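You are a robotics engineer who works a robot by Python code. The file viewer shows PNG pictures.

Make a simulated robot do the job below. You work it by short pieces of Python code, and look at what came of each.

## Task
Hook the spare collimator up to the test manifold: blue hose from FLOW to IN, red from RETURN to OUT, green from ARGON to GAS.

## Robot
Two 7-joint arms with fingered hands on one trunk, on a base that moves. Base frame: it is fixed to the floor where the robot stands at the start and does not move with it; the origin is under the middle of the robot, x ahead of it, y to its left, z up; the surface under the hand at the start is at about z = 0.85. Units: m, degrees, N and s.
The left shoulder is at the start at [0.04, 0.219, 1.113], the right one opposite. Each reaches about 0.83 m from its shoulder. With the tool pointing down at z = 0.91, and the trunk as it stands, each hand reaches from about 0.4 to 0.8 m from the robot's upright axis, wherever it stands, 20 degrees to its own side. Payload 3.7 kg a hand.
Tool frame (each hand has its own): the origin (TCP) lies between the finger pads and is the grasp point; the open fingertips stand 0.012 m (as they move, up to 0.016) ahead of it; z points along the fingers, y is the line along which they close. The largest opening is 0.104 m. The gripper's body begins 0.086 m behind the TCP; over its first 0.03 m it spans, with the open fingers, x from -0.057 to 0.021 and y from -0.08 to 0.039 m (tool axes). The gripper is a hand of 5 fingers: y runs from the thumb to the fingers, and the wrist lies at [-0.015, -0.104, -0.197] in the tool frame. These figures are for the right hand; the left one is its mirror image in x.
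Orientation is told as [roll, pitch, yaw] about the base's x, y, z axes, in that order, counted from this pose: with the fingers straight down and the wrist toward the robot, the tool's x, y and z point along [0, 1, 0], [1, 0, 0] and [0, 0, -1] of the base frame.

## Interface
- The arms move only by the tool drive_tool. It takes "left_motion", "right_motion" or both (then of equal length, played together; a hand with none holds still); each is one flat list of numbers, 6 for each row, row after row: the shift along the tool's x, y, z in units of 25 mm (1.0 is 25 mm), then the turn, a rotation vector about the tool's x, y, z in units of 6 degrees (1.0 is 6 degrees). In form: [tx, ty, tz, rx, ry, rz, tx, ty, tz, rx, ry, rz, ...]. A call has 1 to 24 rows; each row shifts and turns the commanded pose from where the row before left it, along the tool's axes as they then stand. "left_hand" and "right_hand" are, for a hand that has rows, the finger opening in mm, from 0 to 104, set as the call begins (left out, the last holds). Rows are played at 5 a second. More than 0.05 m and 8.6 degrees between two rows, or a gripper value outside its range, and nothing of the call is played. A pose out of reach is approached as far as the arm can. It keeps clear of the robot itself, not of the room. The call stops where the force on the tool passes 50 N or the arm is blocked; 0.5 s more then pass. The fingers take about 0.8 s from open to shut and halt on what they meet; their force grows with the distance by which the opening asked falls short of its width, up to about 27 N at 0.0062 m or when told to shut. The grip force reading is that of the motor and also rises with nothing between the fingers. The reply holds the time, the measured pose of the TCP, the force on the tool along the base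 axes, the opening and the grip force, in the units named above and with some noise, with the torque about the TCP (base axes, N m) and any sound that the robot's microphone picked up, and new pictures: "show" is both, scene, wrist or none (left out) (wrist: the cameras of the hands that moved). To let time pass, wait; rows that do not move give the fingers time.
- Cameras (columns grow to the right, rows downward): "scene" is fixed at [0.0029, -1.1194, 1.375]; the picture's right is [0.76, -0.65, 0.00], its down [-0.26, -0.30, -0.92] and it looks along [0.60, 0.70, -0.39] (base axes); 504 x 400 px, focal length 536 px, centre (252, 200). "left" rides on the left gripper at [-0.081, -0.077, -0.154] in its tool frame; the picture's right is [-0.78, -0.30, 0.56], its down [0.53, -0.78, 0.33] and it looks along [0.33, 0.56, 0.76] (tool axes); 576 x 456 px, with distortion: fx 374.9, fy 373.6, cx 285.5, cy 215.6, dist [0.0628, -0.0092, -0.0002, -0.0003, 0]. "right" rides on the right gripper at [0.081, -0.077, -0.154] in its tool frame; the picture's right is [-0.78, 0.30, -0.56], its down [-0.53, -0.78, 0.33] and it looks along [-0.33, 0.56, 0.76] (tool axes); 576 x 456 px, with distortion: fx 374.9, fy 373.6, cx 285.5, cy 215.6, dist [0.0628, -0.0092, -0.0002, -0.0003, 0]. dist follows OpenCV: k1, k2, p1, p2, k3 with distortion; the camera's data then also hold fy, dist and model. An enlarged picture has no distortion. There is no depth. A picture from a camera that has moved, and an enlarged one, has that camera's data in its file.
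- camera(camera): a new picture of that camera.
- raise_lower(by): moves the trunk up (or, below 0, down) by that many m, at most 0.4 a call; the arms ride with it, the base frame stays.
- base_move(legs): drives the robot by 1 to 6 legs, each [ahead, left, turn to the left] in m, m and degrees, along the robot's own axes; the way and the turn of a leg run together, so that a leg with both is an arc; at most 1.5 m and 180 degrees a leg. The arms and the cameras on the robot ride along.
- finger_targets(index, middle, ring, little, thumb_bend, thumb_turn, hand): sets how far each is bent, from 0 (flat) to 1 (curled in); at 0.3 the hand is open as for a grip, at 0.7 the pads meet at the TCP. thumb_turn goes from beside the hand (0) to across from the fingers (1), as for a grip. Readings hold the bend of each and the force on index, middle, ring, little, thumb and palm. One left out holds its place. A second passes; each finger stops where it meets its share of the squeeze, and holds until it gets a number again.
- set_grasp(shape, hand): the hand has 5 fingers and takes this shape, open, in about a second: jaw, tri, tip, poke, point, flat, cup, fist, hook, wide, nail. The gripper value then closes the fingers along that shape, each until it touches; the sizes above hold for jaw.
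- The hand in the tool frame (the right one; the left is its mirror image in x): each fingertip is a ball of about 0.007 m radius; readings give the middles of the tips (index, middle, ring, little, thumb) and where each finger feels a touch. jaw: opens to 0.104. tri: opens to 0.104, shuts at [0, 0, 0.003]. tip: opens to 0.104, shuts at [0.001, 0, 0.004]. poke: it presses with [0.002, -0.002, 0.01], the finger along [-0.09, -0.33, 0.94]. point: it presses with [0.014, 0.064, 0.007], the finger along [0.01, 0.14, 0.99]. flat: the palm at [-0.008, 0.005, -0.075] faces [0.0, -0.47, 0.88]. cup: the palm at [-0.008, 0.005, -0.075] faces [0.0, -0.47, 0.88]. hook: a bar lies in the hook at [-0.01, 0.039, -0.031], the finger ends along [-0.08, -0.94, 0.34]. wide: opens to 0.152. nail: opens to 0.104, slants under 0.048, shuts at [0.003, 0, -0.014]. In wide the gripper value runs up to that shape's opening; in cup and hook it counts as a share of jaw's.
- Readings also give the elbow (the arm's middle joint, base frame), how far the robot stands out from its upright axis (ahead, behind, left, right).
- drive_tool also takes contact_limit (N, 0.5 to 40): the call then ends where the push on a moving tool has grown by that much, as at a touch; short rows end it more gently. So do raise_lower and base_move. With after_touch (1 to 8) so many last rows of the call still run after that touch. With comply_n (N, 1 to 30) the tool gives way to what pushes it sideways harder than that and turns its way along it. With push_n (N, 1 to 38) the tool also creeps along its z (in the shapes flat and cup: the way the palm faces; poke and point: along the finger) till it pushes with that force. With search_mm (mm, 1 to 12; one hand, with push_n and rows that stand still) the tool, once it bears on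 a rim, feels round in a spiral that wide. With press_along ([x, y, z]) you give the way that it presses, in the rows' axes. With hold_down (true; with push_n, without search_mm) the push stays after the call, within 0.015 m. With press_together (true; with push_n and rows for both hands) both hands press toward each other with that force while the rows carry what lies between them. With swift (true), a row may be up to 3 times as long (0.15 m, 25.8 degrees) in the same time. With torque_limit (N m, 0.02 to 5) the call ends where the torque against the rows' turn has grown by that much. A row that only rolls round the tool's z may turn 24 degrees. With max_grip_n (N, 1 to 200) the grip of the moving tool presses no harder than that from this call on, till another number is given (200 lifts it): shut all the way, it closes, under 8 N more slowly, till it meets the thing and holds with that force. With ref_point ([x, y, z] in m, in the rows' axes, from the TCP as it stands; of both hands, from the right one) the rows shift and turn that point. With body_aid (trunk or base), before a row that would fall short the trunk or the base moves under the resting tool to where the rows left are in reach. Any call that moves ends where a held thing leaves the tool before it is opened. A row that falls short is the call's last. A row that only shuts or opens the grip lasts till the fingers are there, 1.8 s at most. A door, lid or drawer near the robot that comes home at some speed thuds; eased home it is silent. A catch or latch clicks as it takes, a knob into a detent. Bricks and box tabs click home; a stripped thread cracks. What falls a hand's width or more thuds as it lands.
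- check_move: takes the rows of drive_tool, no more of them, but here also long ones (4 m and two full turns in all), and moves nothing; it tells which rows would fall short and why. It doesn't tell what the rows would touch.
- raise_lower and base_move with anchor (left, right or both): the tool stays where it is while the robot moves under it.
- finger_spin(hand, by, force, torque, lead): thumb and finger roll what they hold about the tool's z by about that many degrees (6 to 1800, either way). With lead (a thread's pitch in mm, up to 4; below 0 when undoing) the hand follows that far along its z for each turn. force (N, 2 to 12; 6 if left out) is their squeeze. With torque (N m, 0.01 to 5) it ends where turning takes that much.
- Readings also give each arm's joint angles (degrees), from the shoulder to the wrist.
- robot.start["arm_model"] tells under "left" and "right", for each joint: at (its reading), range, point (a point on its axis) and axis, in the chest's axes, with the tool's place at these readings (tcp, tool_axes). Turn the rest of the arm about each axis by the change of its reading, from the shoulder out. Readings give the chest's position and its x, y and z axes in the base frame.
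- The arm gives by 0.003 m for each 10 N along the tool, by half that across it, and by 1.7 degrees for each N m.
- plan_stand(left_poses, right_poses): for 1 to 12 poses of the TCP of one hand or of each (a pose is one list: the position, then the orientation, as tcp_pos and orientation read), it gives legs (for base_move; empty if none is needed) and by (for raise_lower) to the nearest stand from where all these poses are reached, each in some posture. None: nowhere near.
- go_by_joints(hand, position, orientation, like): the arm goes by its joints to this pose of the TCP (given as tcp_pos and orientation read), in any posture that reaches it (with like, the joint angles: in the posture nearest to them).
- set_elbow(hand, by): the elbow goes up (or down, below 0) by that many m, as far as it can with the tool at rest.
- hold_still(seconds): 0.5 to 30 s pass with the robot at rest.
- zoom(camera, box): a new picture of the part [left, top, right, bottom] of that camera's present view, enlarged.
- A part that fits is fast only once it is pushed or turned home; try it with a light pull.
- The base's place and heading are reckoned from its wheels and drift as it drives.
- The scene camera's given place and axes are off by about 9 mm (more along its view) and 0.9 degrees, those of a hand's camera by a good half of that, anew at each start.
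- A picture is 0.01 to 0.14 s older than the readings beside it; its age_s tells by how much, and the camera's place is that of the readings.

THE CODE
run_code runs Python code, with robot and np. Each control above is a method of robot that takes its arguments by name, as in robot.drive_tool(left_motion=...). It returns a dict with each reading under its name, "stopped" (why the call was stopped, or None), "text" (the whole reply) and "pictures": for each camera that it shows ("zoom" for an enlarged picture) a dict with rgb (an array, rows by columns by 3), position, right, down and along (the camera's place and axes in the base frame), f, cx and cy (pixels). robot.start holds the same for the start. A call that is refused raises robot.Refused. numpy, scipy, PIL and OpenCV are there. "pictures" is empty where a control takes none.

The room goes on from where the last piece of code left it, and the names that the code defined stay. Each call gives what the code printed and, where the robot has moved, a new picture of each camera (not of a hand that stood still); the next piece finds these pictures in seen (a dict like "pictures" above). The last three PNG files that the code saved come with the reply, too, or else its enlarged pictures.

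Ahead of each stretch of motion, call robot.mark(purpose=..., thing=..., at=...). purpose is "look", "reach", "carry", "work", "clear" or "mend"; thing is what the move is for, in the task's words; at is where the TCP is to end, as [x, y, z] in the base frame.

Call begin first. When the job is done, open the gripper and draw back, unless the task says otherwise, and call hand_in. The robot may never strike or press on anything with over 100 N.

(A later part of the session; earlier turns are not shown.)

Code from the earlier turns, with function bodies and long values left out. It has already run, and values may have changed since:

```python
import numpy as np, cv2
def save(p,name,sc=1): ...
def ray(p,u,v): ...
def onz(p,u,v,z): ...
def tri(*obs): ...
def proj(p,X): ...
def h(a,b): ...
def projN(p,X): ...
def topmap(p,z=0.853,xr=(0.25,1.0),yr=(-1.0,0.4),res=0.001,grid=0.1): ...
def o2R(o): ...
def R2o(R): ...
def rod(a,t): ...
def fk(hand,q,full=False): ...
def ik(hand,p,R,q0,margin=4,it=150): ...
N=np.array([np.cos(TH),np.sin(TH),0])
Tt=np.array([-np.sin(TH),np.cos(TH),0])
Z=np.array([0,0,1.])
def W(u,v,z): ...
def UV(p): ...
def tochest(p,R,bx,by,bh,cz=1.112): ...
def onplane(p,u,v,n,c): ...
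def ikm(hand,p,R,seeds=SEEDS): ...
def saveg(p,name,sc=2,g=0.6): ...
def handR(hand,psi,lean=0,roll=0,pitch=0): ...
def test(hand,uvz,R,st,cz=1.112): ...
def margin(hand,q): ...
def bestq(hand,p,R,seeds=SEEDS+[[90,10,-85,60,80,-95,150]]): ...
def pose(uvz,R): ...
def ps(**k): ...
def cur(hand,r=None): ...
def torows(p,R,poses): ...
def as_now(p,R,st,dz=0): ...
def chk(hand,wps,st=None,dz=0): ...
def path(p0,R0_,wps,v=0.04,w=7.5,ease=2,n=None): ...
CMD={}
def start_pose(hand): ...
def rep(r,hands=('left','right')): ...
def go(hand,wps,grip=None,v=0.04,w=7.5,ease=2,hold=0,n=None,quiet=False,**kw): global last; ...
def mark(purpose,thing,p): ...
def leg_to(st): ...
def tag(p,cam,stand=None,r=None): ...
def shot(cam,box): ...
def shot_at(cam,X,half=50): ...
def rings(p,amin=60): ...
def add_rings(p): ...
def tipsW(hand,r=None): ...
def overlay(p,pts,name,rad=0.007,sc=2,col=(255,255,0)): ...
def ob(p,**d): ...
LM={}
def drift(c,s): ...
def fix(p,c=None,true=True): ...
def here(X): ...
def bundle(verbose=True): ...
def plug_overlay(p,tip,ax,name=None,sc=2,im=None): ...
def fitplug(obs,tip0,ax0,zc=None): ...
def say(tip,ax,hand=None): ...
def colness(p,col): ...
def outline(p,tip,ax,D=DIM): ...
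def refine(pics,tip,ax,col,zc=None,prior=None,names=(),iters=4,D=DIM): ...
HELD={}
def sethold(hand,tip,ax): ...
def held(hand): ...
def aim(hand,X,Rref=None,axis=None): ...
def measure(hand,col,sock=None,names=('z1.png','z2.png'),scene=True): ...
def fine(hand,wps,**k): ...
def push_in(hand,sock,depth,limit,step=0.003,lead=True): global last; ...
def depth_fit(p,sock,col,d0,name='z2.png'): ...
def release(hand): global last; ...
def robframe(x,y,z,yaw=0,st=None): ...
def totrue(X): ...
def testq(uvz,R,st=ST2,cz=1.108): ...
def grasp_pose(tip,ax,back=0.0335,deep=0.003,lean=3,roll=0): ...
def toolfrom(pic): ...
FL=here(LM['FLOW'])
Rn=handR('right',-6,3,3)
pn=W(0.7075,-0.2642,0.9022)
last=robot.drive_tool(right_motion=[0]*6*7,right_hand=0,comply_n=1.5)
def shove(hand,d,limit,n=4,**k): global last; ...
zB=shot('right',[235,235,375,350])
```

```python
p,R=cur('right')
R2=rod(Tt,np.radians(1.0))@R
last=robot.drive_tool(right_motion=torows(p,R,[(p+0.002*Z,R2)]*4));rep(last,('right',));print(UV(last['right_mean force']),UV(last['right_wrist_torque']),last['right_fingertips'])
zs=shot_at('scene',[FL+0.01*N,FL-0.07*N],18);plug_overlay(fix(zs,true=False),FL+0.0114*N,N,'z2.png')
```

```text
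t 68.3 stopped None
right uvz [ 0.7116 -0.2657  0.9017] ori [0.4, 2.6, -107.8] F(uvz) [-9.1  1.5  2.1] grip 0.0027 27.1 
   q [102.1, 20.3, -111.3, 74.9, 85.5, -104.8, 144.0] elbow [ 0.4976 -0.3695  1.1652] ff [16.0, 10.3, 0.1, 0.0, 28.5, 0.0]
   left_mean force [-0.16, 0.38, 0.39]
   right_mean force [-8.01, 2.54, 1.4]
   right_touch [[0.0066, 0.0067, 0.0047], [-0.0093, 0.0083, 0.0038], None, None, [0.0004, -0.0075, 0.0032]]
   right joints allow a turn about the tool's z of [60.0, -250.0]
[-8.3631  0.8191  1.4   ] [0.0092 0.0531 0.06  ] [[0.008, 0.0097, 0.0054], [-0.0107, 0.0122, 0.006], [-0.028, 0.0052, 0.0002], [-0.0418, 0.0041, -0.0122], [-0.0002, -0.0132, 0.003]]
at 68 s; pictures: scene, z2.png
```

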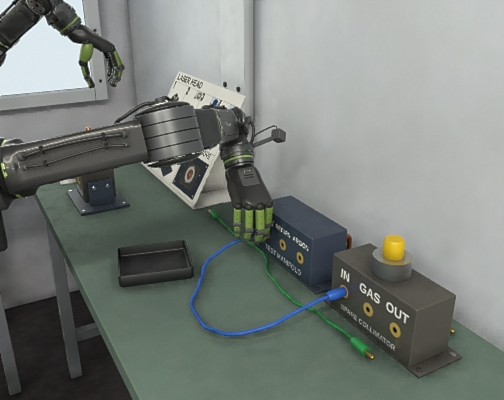

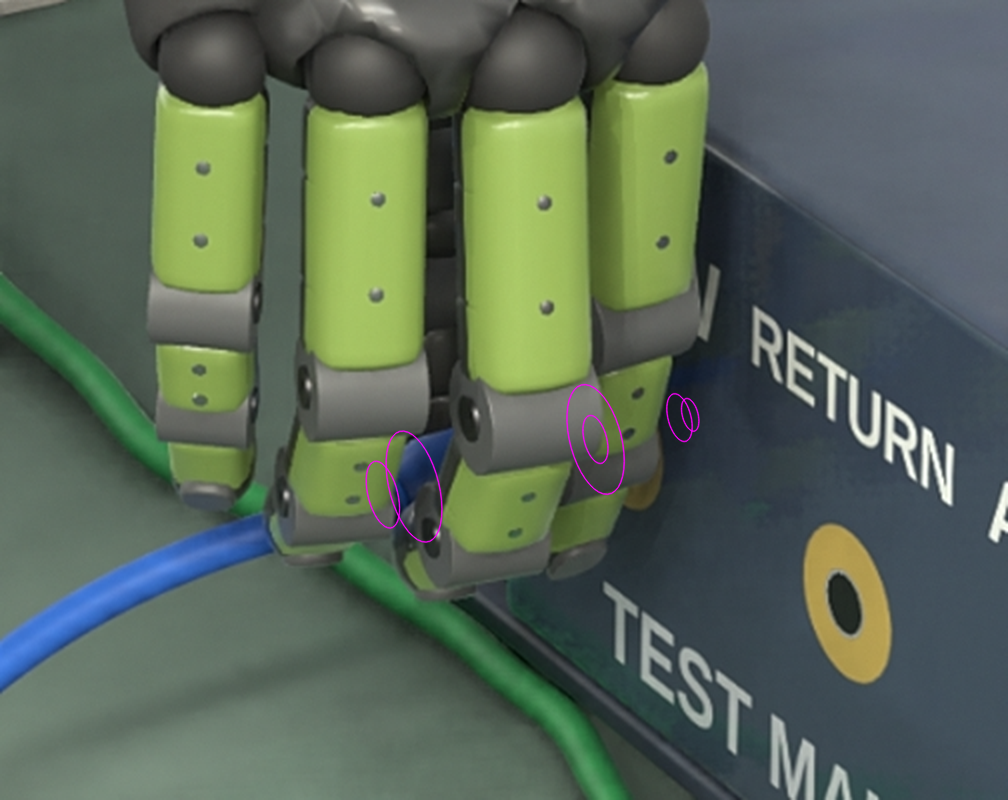

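```python
def bore_moment(hand,sock):
    F=np.array(last.get(hand+'_mean force',last[hand+'_wrist_force']));r=here(LM[sock])+0.005*N-cur(hand)[0]
    M=np.array(last[hand+'_wrist_torque'])-np.cross(r,F);print('F',UV(F).round(1),'moment at bore',UV(M).round(3))
p,R=cur('right');d0=0.0025*Z-0.0007*Tt
pl=[(p+d0,R)]+[(p+d0+d*(N+0.15*Z),R) for d in (0.002,0.004,0.006,0.008,0.010)]
last=robot.drive_tool(right_motion=torows(p,R,pl),contact_limit=18);rep(last,('right',));bore_moment('right','FLOW')
zB=shot('right',[235,235,375,350]);plug_overlay(fix(zB,true=False),FL+0.016*N,N,'z1.png')
```

```text
t 69.8 stopped None
right uvz [ 0.7162 -0.2659  0.9036] ori [-0.2, 2.6, -107.8] F(uvz) [-17.4   1.3  -2.9] grip 0.0022 27.3 
   q [101.7, 19.3, -111.1, 72.1, 85.5, -105.1, 142.0] elbow [ 0.5014 -0.3678  1.1625] ff [15.9, 11.5, 0.0, 0.0, 27.6, 0.1]
   right_touch [[0.0065, 0.0057, 0.0054], [-0.01, 0.008, 0.0041], None, None, [-0.0011, -0.0083, 0.0043]]
   right joints allow a turn about the tool's z of [60.0, -240.0]
   heard snap
F [-17.4   1.3  -2.9] moment at bore [-0.006 -0.    -0.083]
at 70 s; pictures: scene, right, z1.png
```

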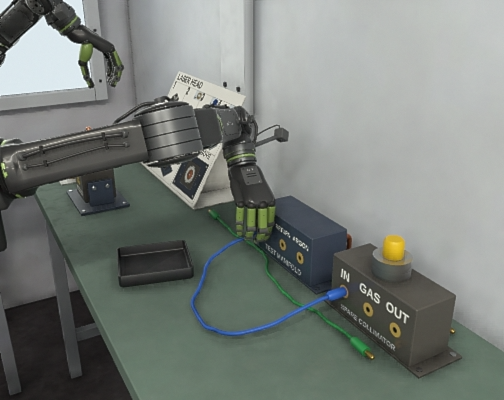

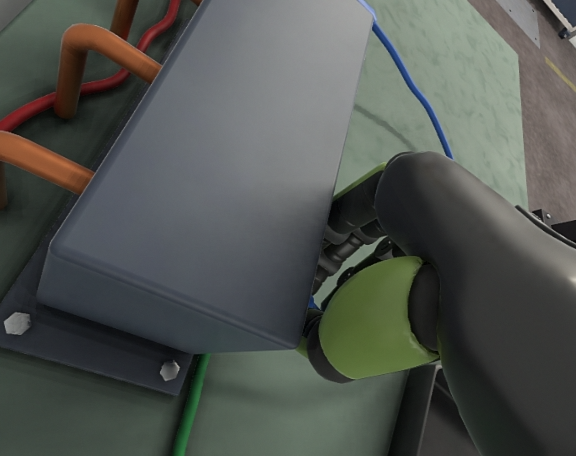

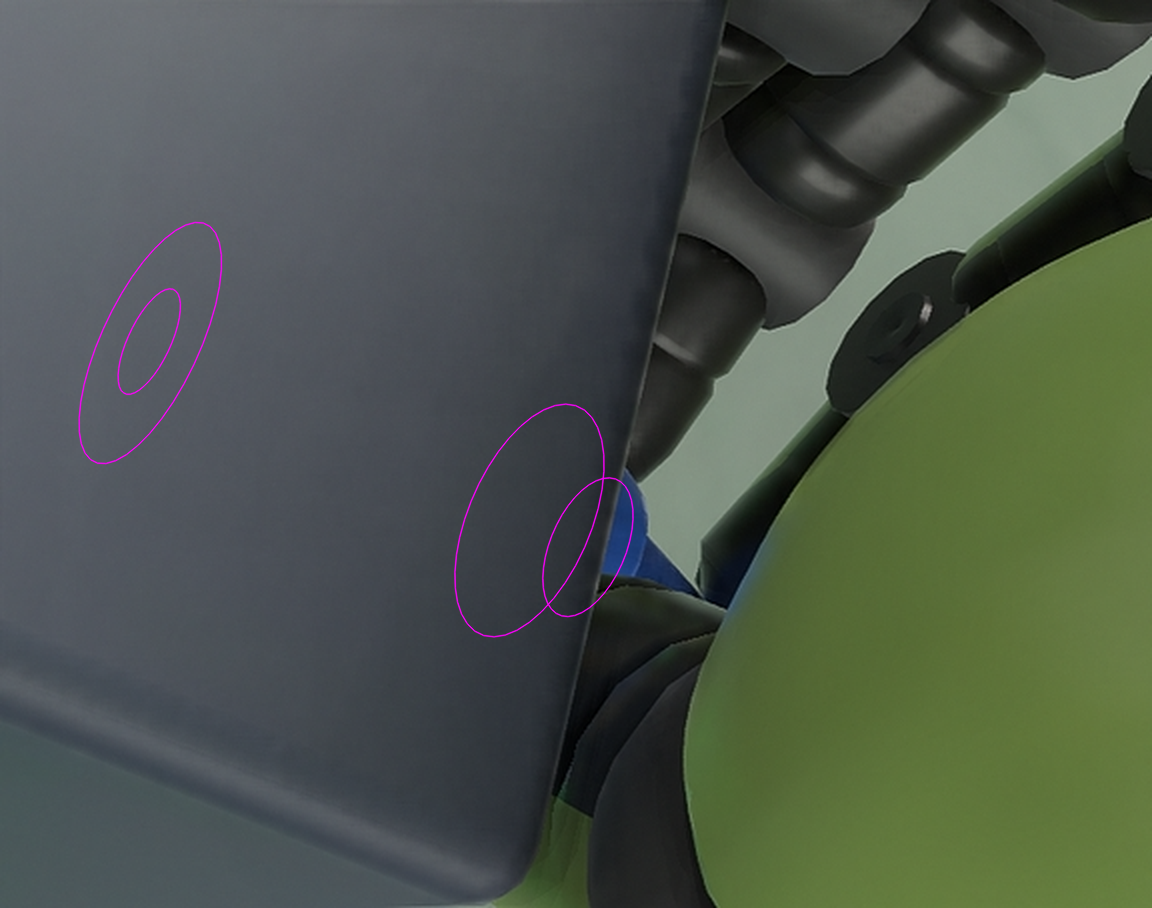

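```python
def release(hand,d=0.009):
    global last
    p,R=cur(hand)
    last=robot.drive_tool(**{hand+'_motion':torows(p,R,[(p-d/2*N,R),(p-d*N-0.001*Z,R),(p-d*N-0.001*Z,R)])});CMD.pop(hand,None)
    print('pull: F',UV(last[hand+'_wrist_force']).round(1),'moved',(UV(cur(hand)[0]-p)*1000).round(1),last.get('heard'))
release('right',0.011)
rt=here(LM['rL_tip']);ra=rt-here(LM['rL_rear']);ra/=np.linalg.norm(ra);say(rt,ra)
Rg=handR('right',96,5);gp=rt-0.035*ra;gp[2]=0.863
p,R=cur('right')
w=[(p+0.035*Z-0.008*N,R),(W(0.70,-0.215,0.975),handR('right',45,4)),(W(0.79,-0.125,0.96),handR('right',90,5)),(gp+0.055*Z-0.004*Tt,Rg)]
print(chk('right',w+[(gp,Rg)]))
mark('reach','red hose, left plug',gp)
last=robot.drive_tool(right_motion=[0]*6,right_hand=32)
go('right',w,v=0.03,w=7)
zB=shot_at('right',[rt+0.01*ra,rt-0.06*ra],35);rt,ra=refine([fix(zB,true=False)],rt,ra,'red',zc=0.8583,names=('z1.png',));say(rt,ra,'right')
zs=shot_at('scene',[FL+0.01*N,FL-0.05*N],18);depth_fit(zs,'FLOW','blue',0.01)
zF=shot('scene',[170,70,300,220]);save(zF,'z3.png',2)
```

```text
pull: F [ 1.4  2.4 -2.4] moved [-0.2 -0.6 -0.1] None
tip [ 0.8572 -0.0342  0.8583] heading 89.0 pitch 0.1
every row is in reach | right fingertips at the last pose, as now bent (base frame): [[0.832, -0.238, 0.86], [0.831, -0.257, 0.859], [0.824, -0.274, 0.862], [0.821, -0.288, 0.873], [0.809, -0.244, 0.862]]
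t 76.4 stopped None
right uvz [ 0.8549 -0.0731  0.9158] ori [5.2, -0.2, -5.9] F(uvz) [ 0.4 -0.5  0. ] grip 0.032 0.1 
   q [95.5, 6.9, -101.2, 52.0, 79.2, -53.2, 45.5] elbow [ 0.5218 -0.2963  1.132 ] ff [0.0, 0.0, 0.1, 0.0, 0.0, 0.0]
   right joints allow a turn about the tool's z of [50.0, -50.0]
   rows 20 err mm [-1.7  0.2 -2.2] deg [ 0.2 -0.2  0.1]
edges [69] median res mm 0.13
tip [ 0.8574 -0.0342  0.8583] heading 89.9 pitch 0.0
  in tool [33.   6.4 60.8] [0.99  0.108 0.09 ]
depth mm 16.0 score 0.76
at 76 s; pictures: scene, right, z1.png, z2.png, z3.png
```

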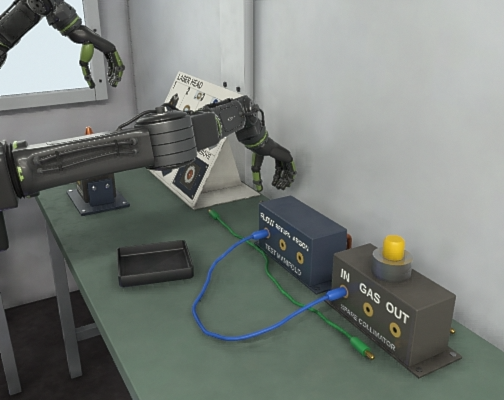

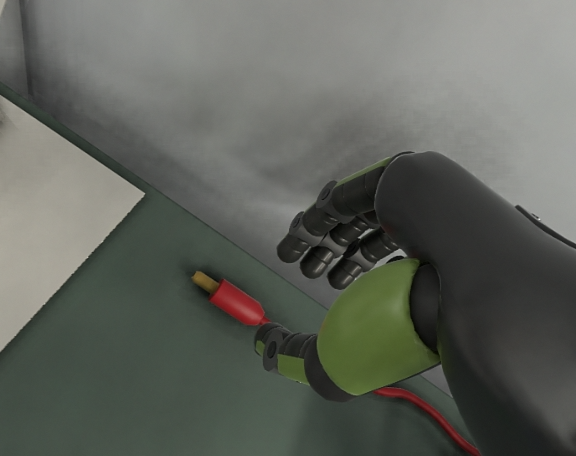

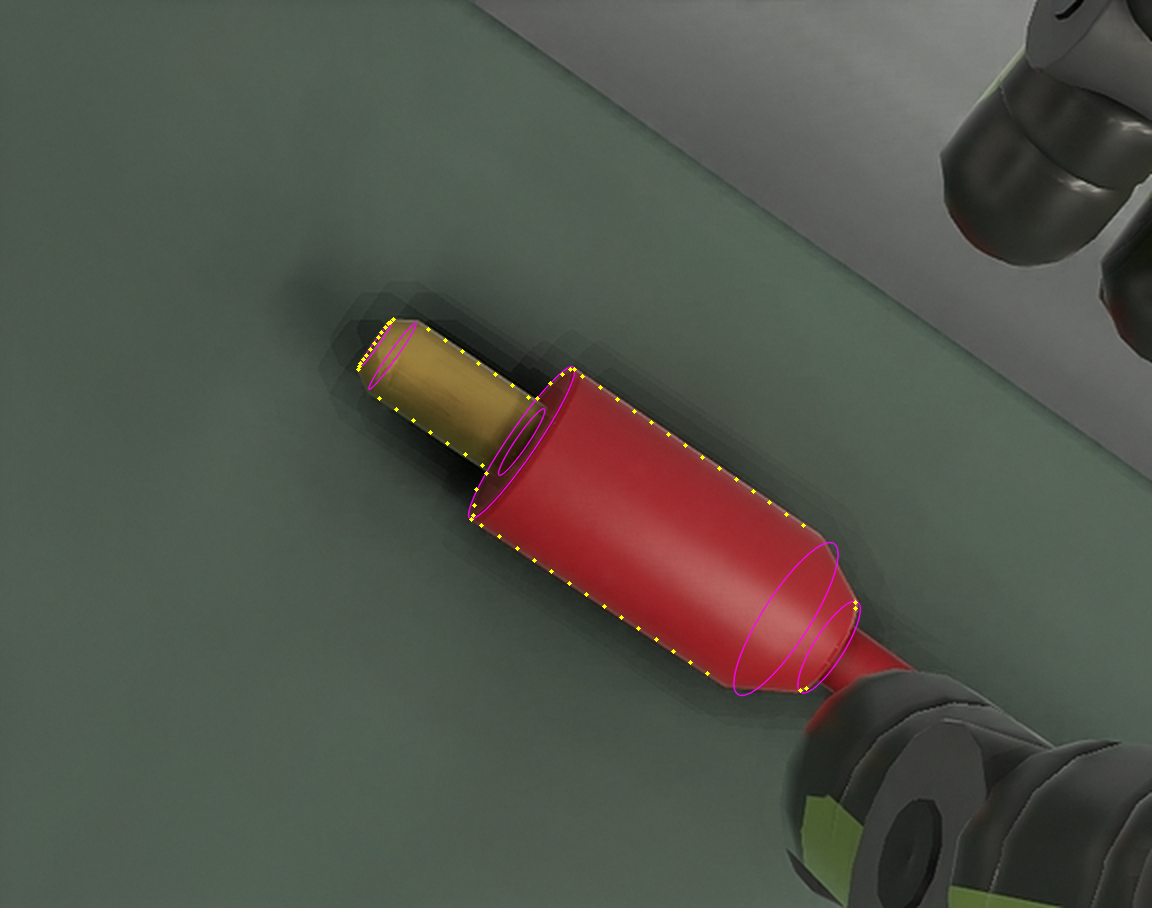

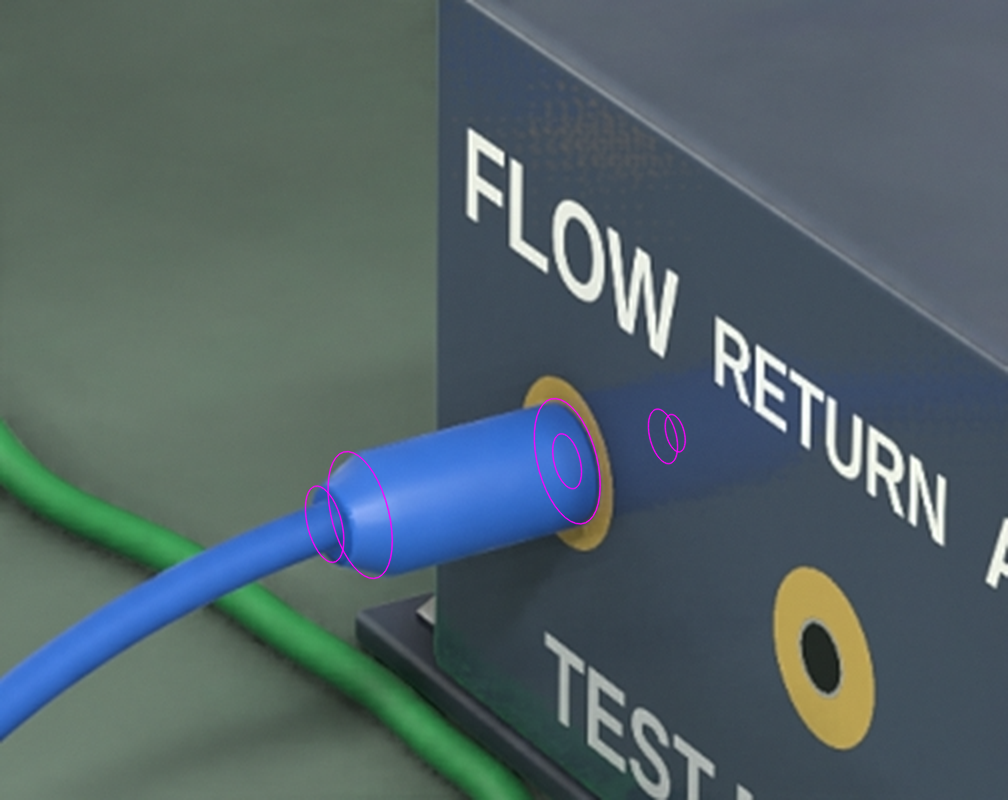

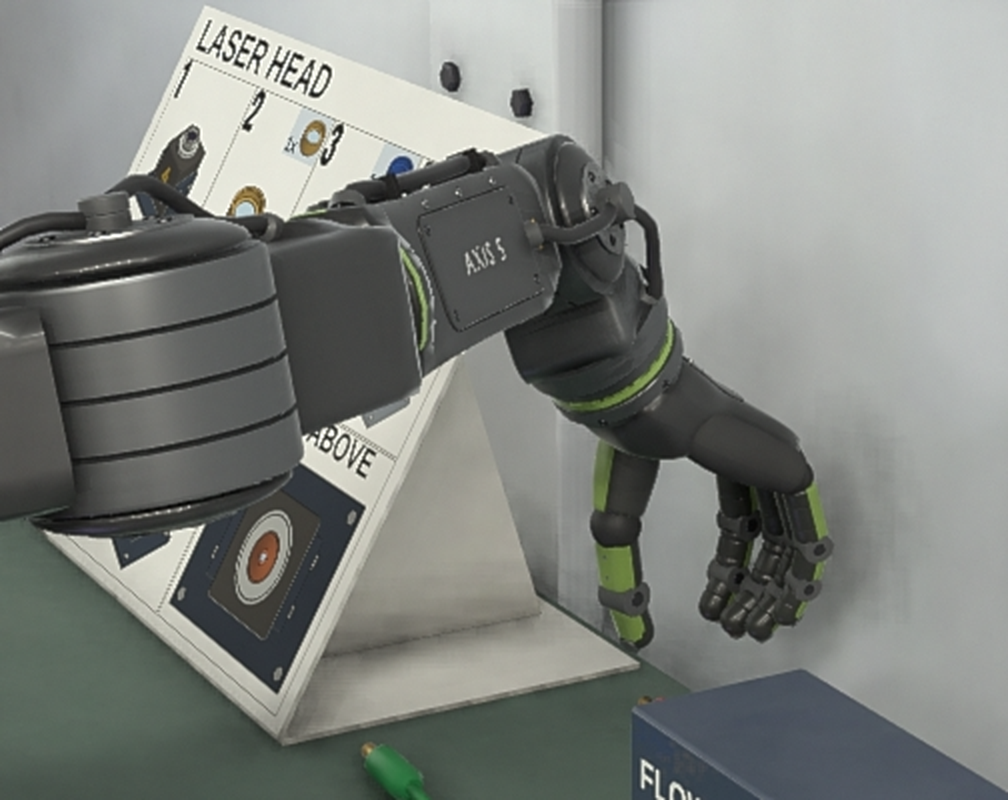

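```python
gp=rt-0.035*ra;gp[2]=0.870
fine('right',[(gp,Rg)],v=0.02,quiet=True)
p,R=cur('right');print(UV(p),UV(gp));g2=gp.copy();g2[2]=0.8605
fine('right',[(g2,Rg)],n=3,ease=0,contact_limit=2.0)
zB=shot_at('right',[rt+0.01*ra,rt-0.06*ra],35);rt,ra=refine([fix(zB,true=False)],rt,ra,'red',zc=0.8583,names=('z1.png',));say(rt,ra,'right')
```

```text
[ 0.8594 -0.0688  0.8719] [ 0.8573 -0.0692  0.87  ]
t 79.6 stopped stopped in row 3 (right hand): the force on the tool changed by as much as was asked; the commanded pose now lies on the row's line, as far along as the tool got
right uvz [ 0.8581 -0.0714  0.8634] ori [4.8, 0.0, -5.9] F(uvz) [ 0.2 -0.8  1.5] grip 0.0322 0.1 
   q [90.7, 5.0, -104.1, 48.8, 77.5, -48.2, 46.4] elbow [ 0.5213 -0.2902  1.1055] ff [0.1, 1.0, 0.0, 0.0, 0.0, 0.1]
   right_touch [None, [-0.0152, 0.0214, 0.0123], None, None, None]
   right joints allow a turn about the tool's z of [40.0, -40.0]
   stopped in row 3 (right hand) the force on the tool changed by as much as was asked; the commanded pose now lies on the row's line, as far along as the tool got
   rows 3 err mm [ 0.8 -2.1  2.9] deg [-0.2  0.   0.1]
edges [69] median res mm 0.12
tip [ 0.8583 -0.0348  0.8583] heading 89.8 pitch 0.0
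  in tool [35.8  4.1  8.1] [0.991 0.11  0.083]
at 80 s; pictures: scene, right, z1.png
```

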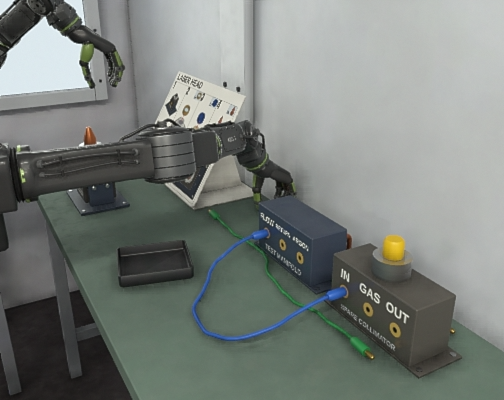

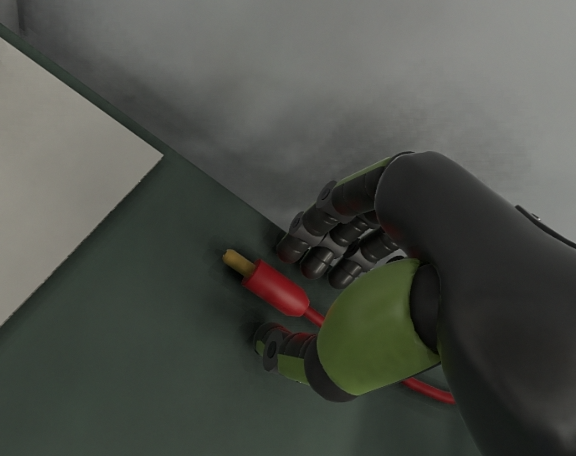

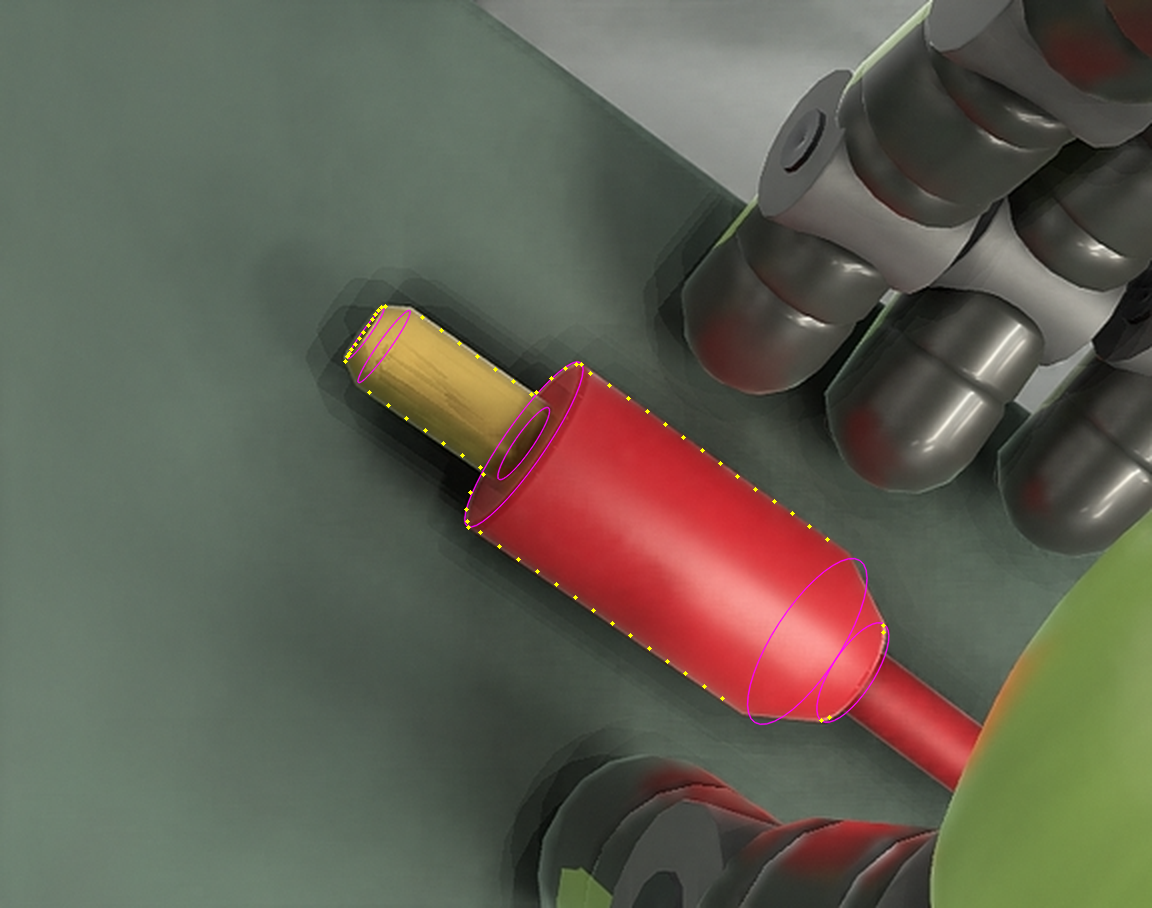

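```python
def shut(hand,d=np.zeros(3),n=6):
    global last
    p,R=cur(hand);last=robot.drive_tool(**{hand+'_motion':torows(p,R,[(p+d,R)]*n),hand+'_hand':0});CMD.pop(hand,None)
    rep(last,(hand,));print(last[hand+'_fingertips'])
shut('right',0.0018*Tt-0.001*Z)
HELD['right']=(np.array([0.036,0,0.007]),np.array([0.997,0,0.07])/np.linalg.norm([0.997,0,0.07]))
zB=shot('right',[195,205,365,350]);save(zB,'z1.png',2)
```

```text
t 81.3 stopped None
right uvz [ 0.8561 -0.0684  0.8622] ori [4.9, 0.1, -5.9] F(uvz) [-0.8  0.2  2.2] grip 0.0101 27.8 
   q [90.6, 4.7, -104.1, 48.7, 77.4, -48.2, 46.6] elbow [ 0.5239 -0.2871  1.1058] ff [13.6, 8.9, 0.0, 0.0, 21.5, 0.1]
   left_mean force [0.05, 0.14, -0.03]
   right_mean force [0.64, -0.07, 2.41]
   right_touch [[0.0071, 0.0071, 0.0041], [-0.0114, 0.0064, 0.0057], None, None, [-0.0002, -0.0084, 0.003]]
   right joints allow a turn about the tool's z of [40.0, -40.0]
[[0.0072, 0.0111, 0.0033], [-0.0113, 0.0097, 0.0029], [-0.0269, 0.0049, 0.0002], [-0.0433, 0.0076, -0.0113], [-0.0003, -0.0145, 0.0026]]
at 81 s; pictures: scene, right, z1.png
```

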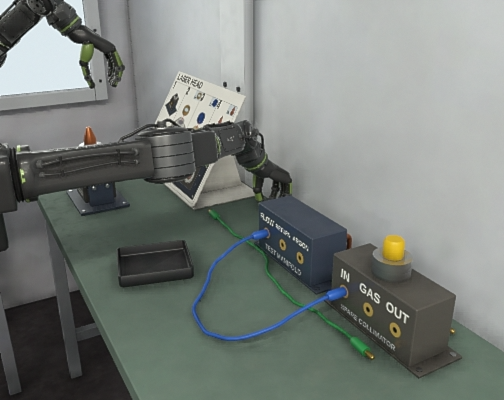

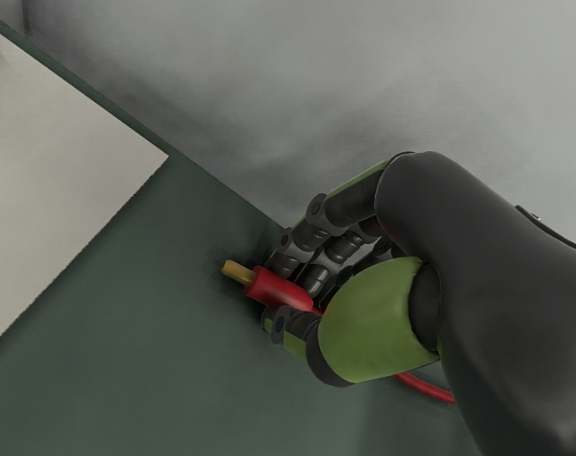

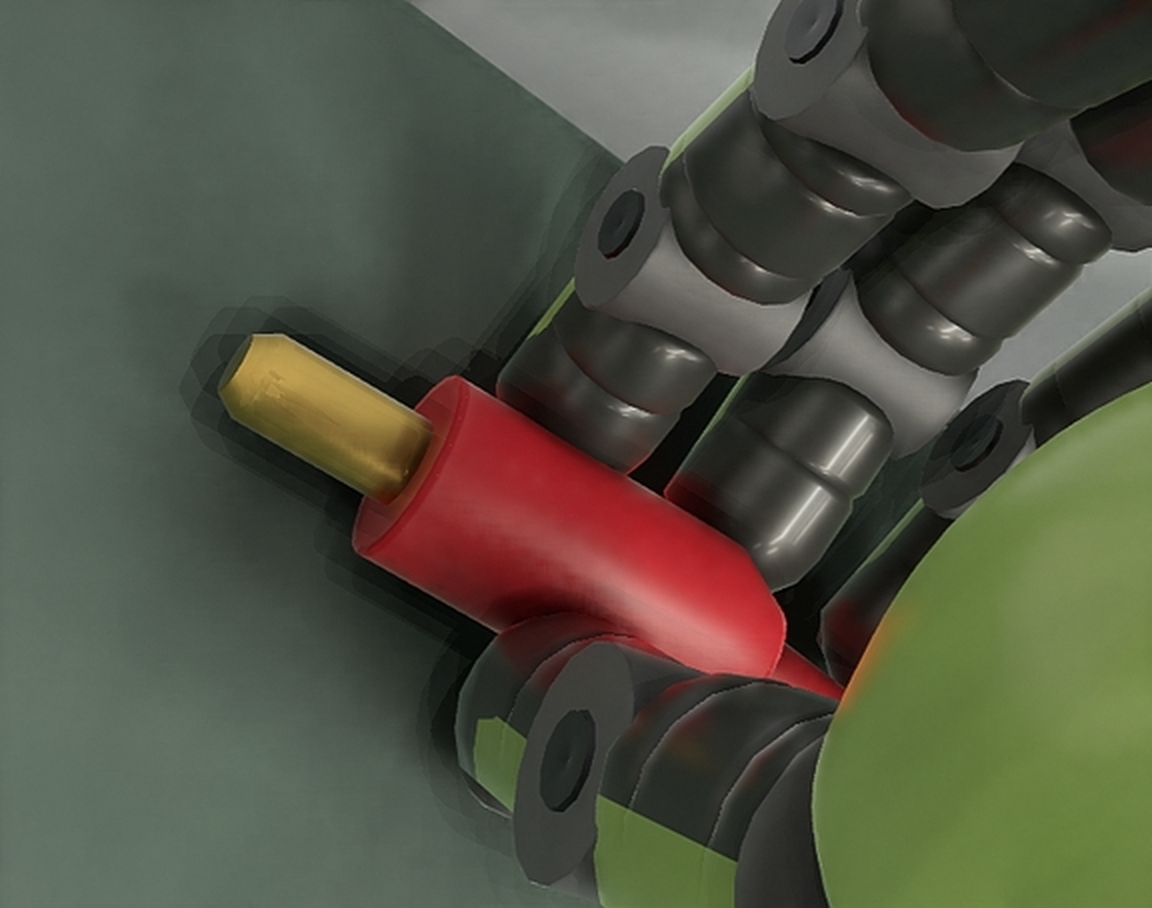

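```python
w1=[(W(0.855,-0.072,0.93),handR('right',96,5)),(W(0.845,-0.065,1.05),handR('right',94,5,-5)),(W(0.835,-0.04,1.19),handR('right',92,4,-15))]
w2=[(W(0.80,-0.005,1.37),handR('right',90,3,-28))]
print(chk('right',w1+w2))
mark('carry','red hose, drawn out from behind the manifold',w2[0][0])
go('right',w1,v=0.025)
zF=shot('scene',[170,20,400,290]);save(zF,'z3.png',2)
```

```text
every row is in reach | right fingertips at the last pose, as now bent (base frame): [[0.794, -0.164, 1.371], [0.79, -0.183, 1.371], [0.782, -0.198, 1.371], [0.774, -0.213, 1.381], [0.77, -0.168, 1.361]]
t 85.2 stopped None
right uvz [ 0.8358 -0.0383  1.1887] ori [4.1, -14.9, -10.2] F(uvz) [ 0.7 -0.7 -0.6] grip 0.0061 27.0 
   q [119.5, 2.1, -94.4, 49.8, 80.1, -67.1, 49.3] elbow [ 0.4828 -0.271   1.2636] ff [16.7, 6.8, 0.0, 0.0, 22.8, 0.0]
   right_touch [[0.0018, 0.0099, 0.004], [-0.0108, 0.0059, 0.0043], None, None, [0.002, -0.0069, 0.0031]]
   right joints allow a turn about the tool's z of [40.0, -50.0]
   rows 16 err mm [ 0.8  1.7 -1.3] deg [ 0.1  0.1 -0.2]
at 85 s; pictures: scene, right, z3.png
```

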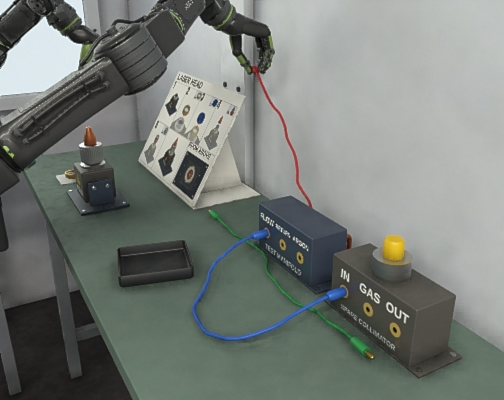

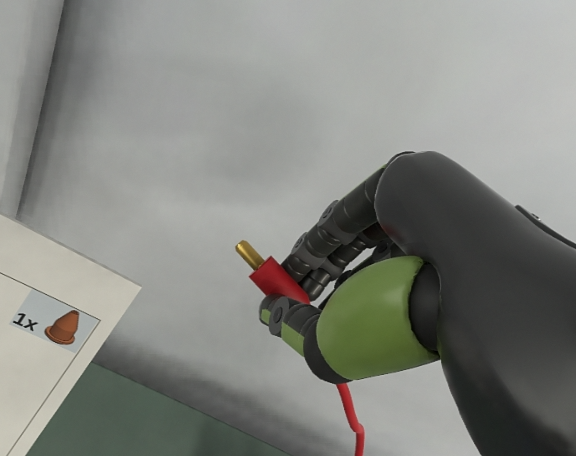

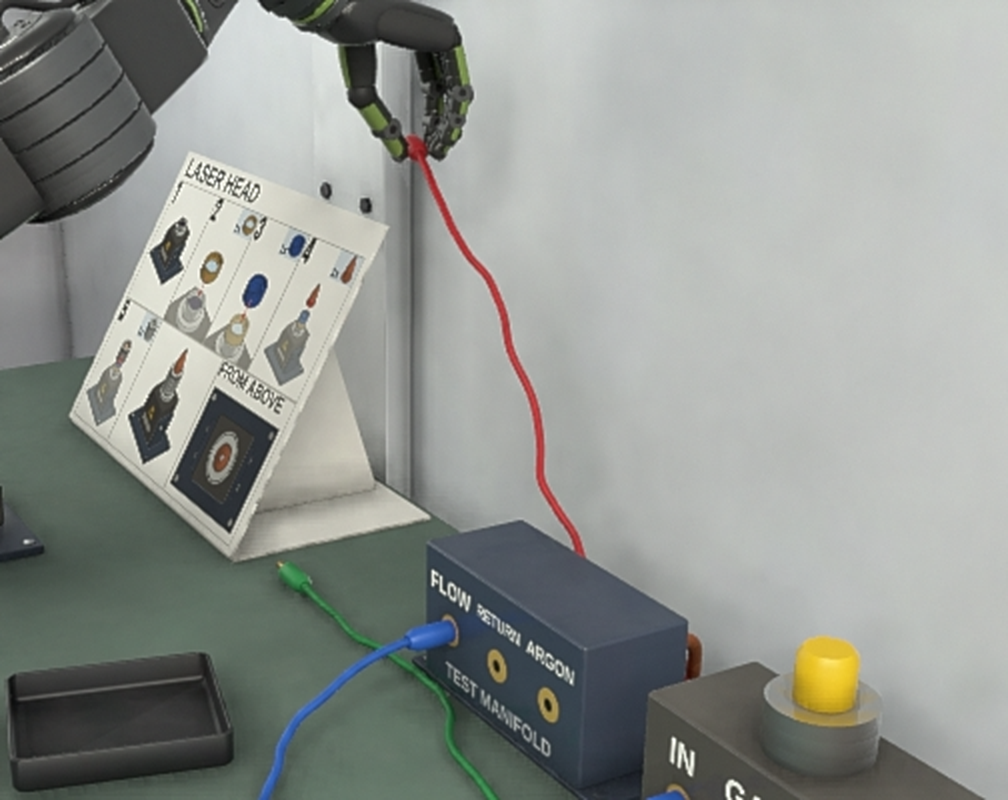

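```python
go('right',w2,v=0.022);print(last['right_fingertips'])
zF=shot('scene',[170,20,400,290]);save(zF,'z3.png',2)
zB=shot('right',[195,205,365,350]);save(zB,'z1.png',2)
```

```text
t 88.6 stopped None
right uvz [ 0.7977 -0.0047  1.3693] ori [2.9, -28.1, -12.1] F(uvz) [-0.1  0.1 -0.6] grip 0.0051 19.0 
   q [133.8, -14.6, -87.9, 20.4, 79.1, -70.8, 36.6] elbow [ 0.4283 -0.1748  1.3223] ff [12.4, 9.1, 0.0, 0.0, 17.0, 0.0]
   right_touch [[0.0037, 0.0096, 0.0056], [-0.0072, 0.0026, 0.0059], None, None, [0.0063, -0.0056, 0.0036]]
   right joints allow a turn about the tool's z of [0.0, -30.0]
   rows 11 err mm [-2.3  0.3 -0.7] deg [-0.1 -0.1 -0.1]
[[0.002, 0.0133, 0.005], [-0.0112, 0.0062, 0.0027], [-0.027, 0.0034, 0.0], [-0.0429, 0.0053, -0.0124], [0.0093, -0.0097, 0.0018]]
at 89 s; pictures: scene, right, z3.png, z1.png
```

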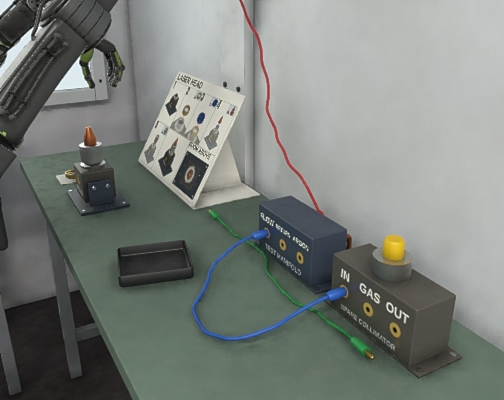

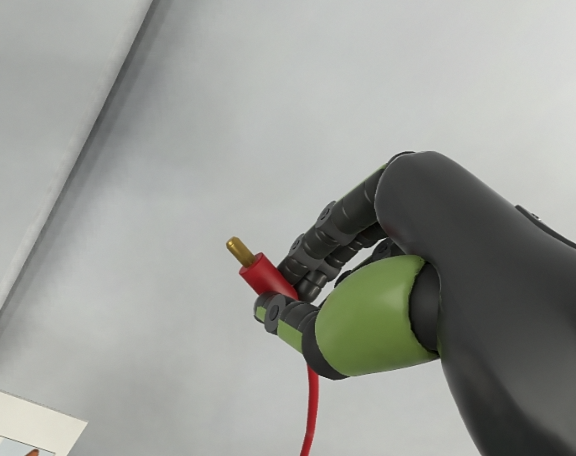

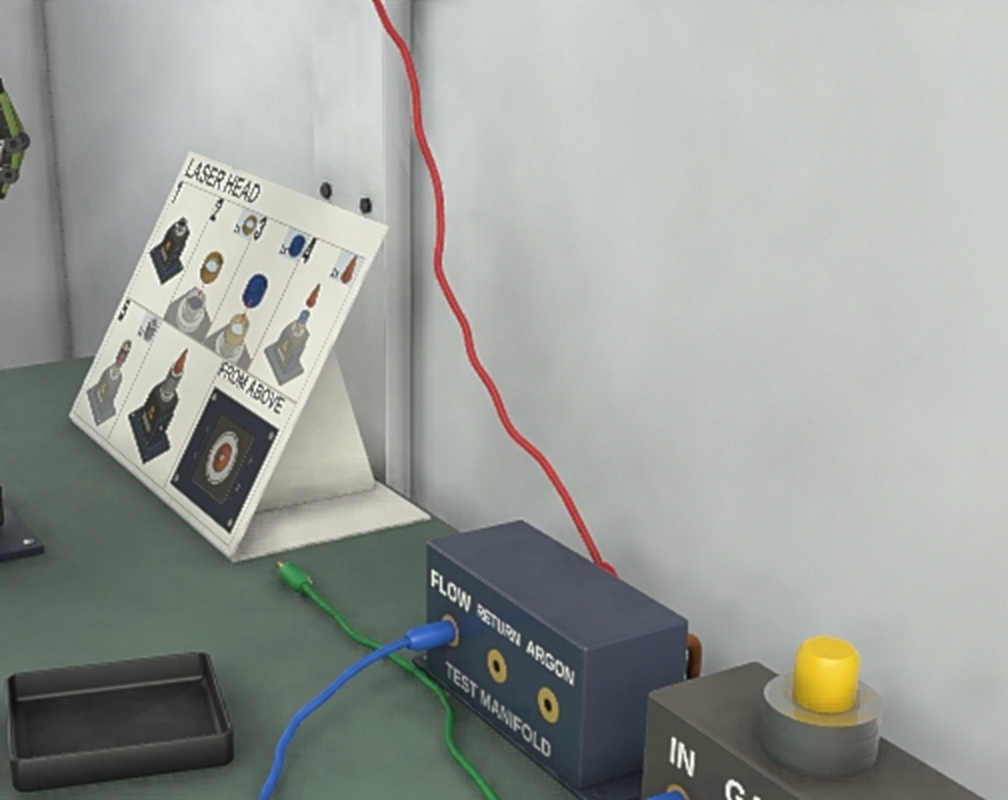

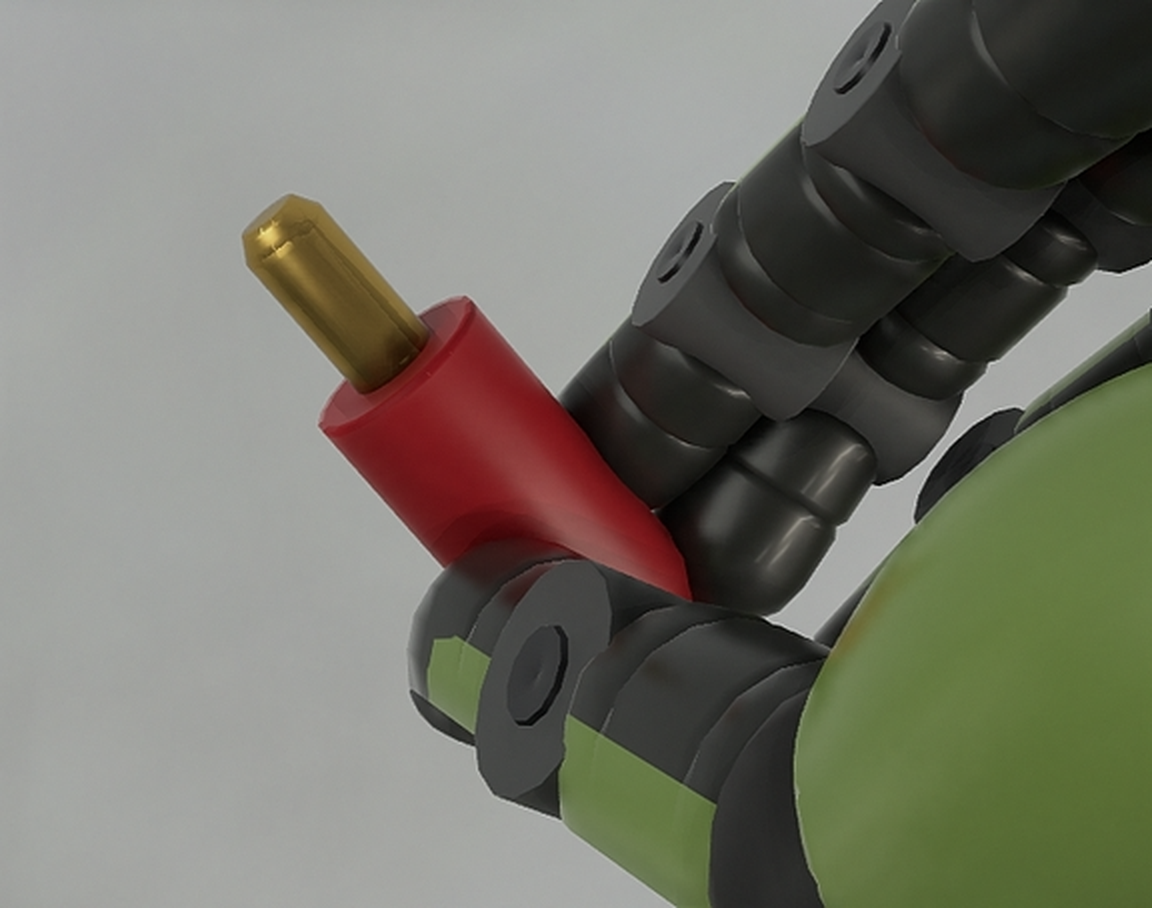

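```python
q=fix(zF,true=False)
for u_ in (0.80,0.83,0.86):print(u_,[UV(onplane(q,*h(*uv),N,u_)).round(3) for uv in ((378,2),(440,265),(515,432),(606,568))])
print(last['trunk travel left (down, up)'])
a=fix(zB,true=False);p,R=cur('right')
def touchinfo(hand):
    t=last[hand+'_touch'];return np.array([x for x in (t[0],t[1],t[4])],float)
tip,ax=fitplug([(a,0,268,212),(a,.016,396,365)],p+R@np.array([0.034,0.016,0.003]),R@np.array([0.91,0.41,0]))
tip,ax=refine([a],tip,ax,'red',names=('z1.png',));say(tip,ax,'right')
zG=shot('scene',[280,170,360,240]);save(zG,'z2.png',2)
```

```text
0.8 [array([ 0.8  , -0.051,  1.293]), array([ 0.8  , -0.14 ,  1.121]), array([ 0.8  , -0.241,  1.026]), array([ 0.8  , -0.351,  0.967])]
0.83 [array([0.83 , 0.004, 1.288]), array([ 0.83 , -0.089,  1.107]), array([ 0.83 , -0.196,  1.007]), array([ 0.83 , -0.311,  0.945])]
0.86 [array([0.86 , 0.06 , 1.283]), array([ 0.86 , -0.038,  1.093]), array([ 0.86 , -0.151,  0.988]), array([ 0.86 , -0.272,  0.922])]
[-0.346, 0.126]
res [ 0.  -0.  -0.   0.  -0.1  0.2 -0.   0.1 -0.1]
edges [59] median res mm 0.11
tip [0.8179 0.0307 1.3666] heading 73.9 pitch 10.5
  in tool [34.8 16.5 13.6] [0.946 0.325 0.015]
at 91 s; pictures: z1.png, z2.png
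```

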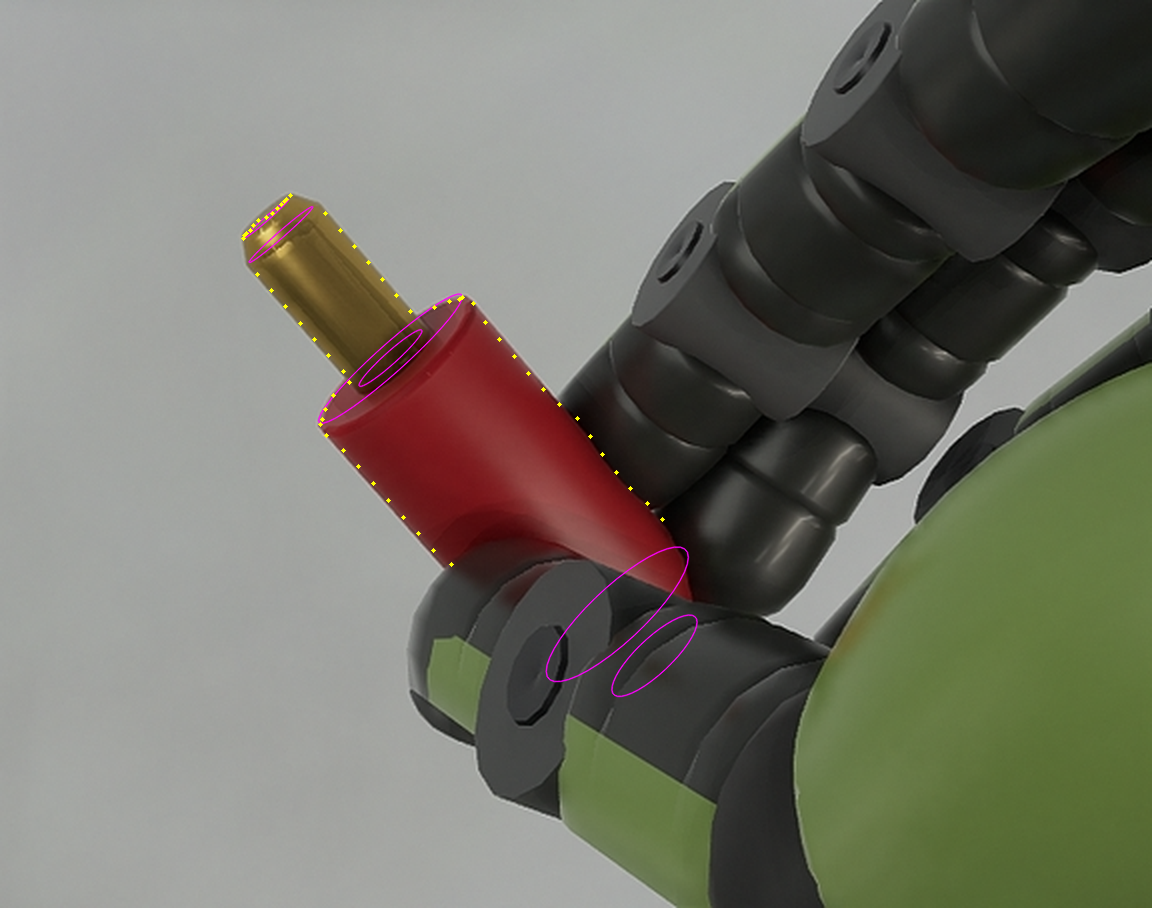

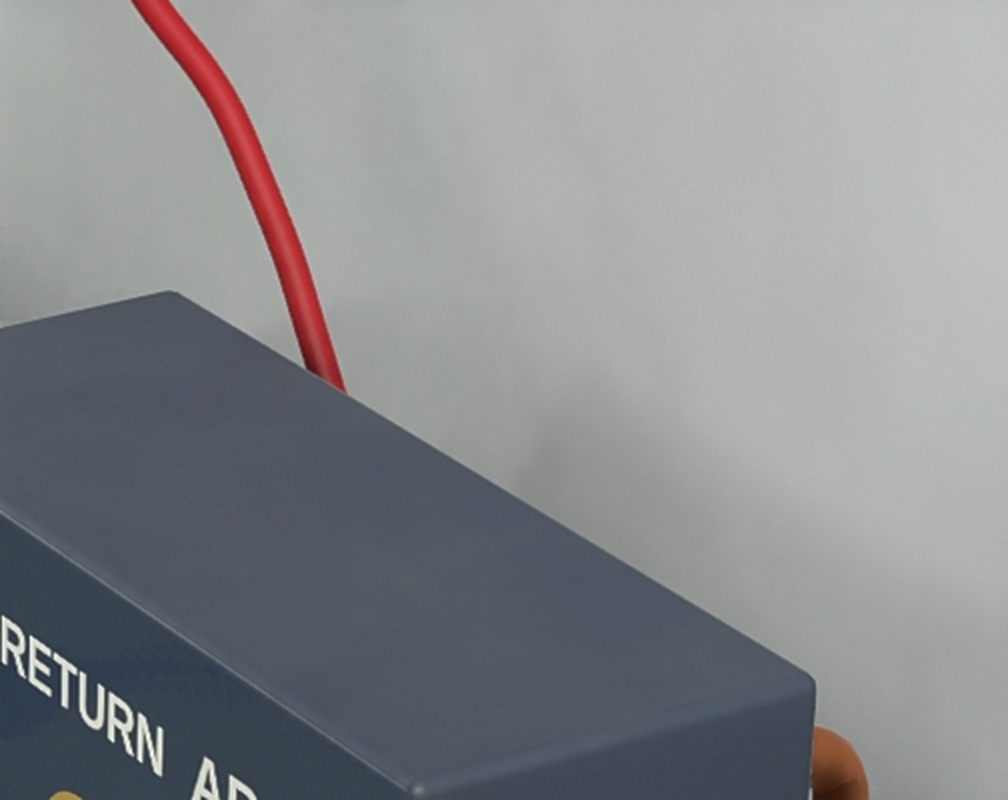

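```python
zF=shot('scene',[170,0,400,290]);save(zF,'z3.png',2)
zB=shot('right',[195,205,365,350]);save(zB,'z1.png',2)
pr=robot.camera(camera='right')['pictures']['right'];save(pr,'z2.png',1)
```

```text
at 91 s; pictures: z3.png, z1.png, z2.png
```

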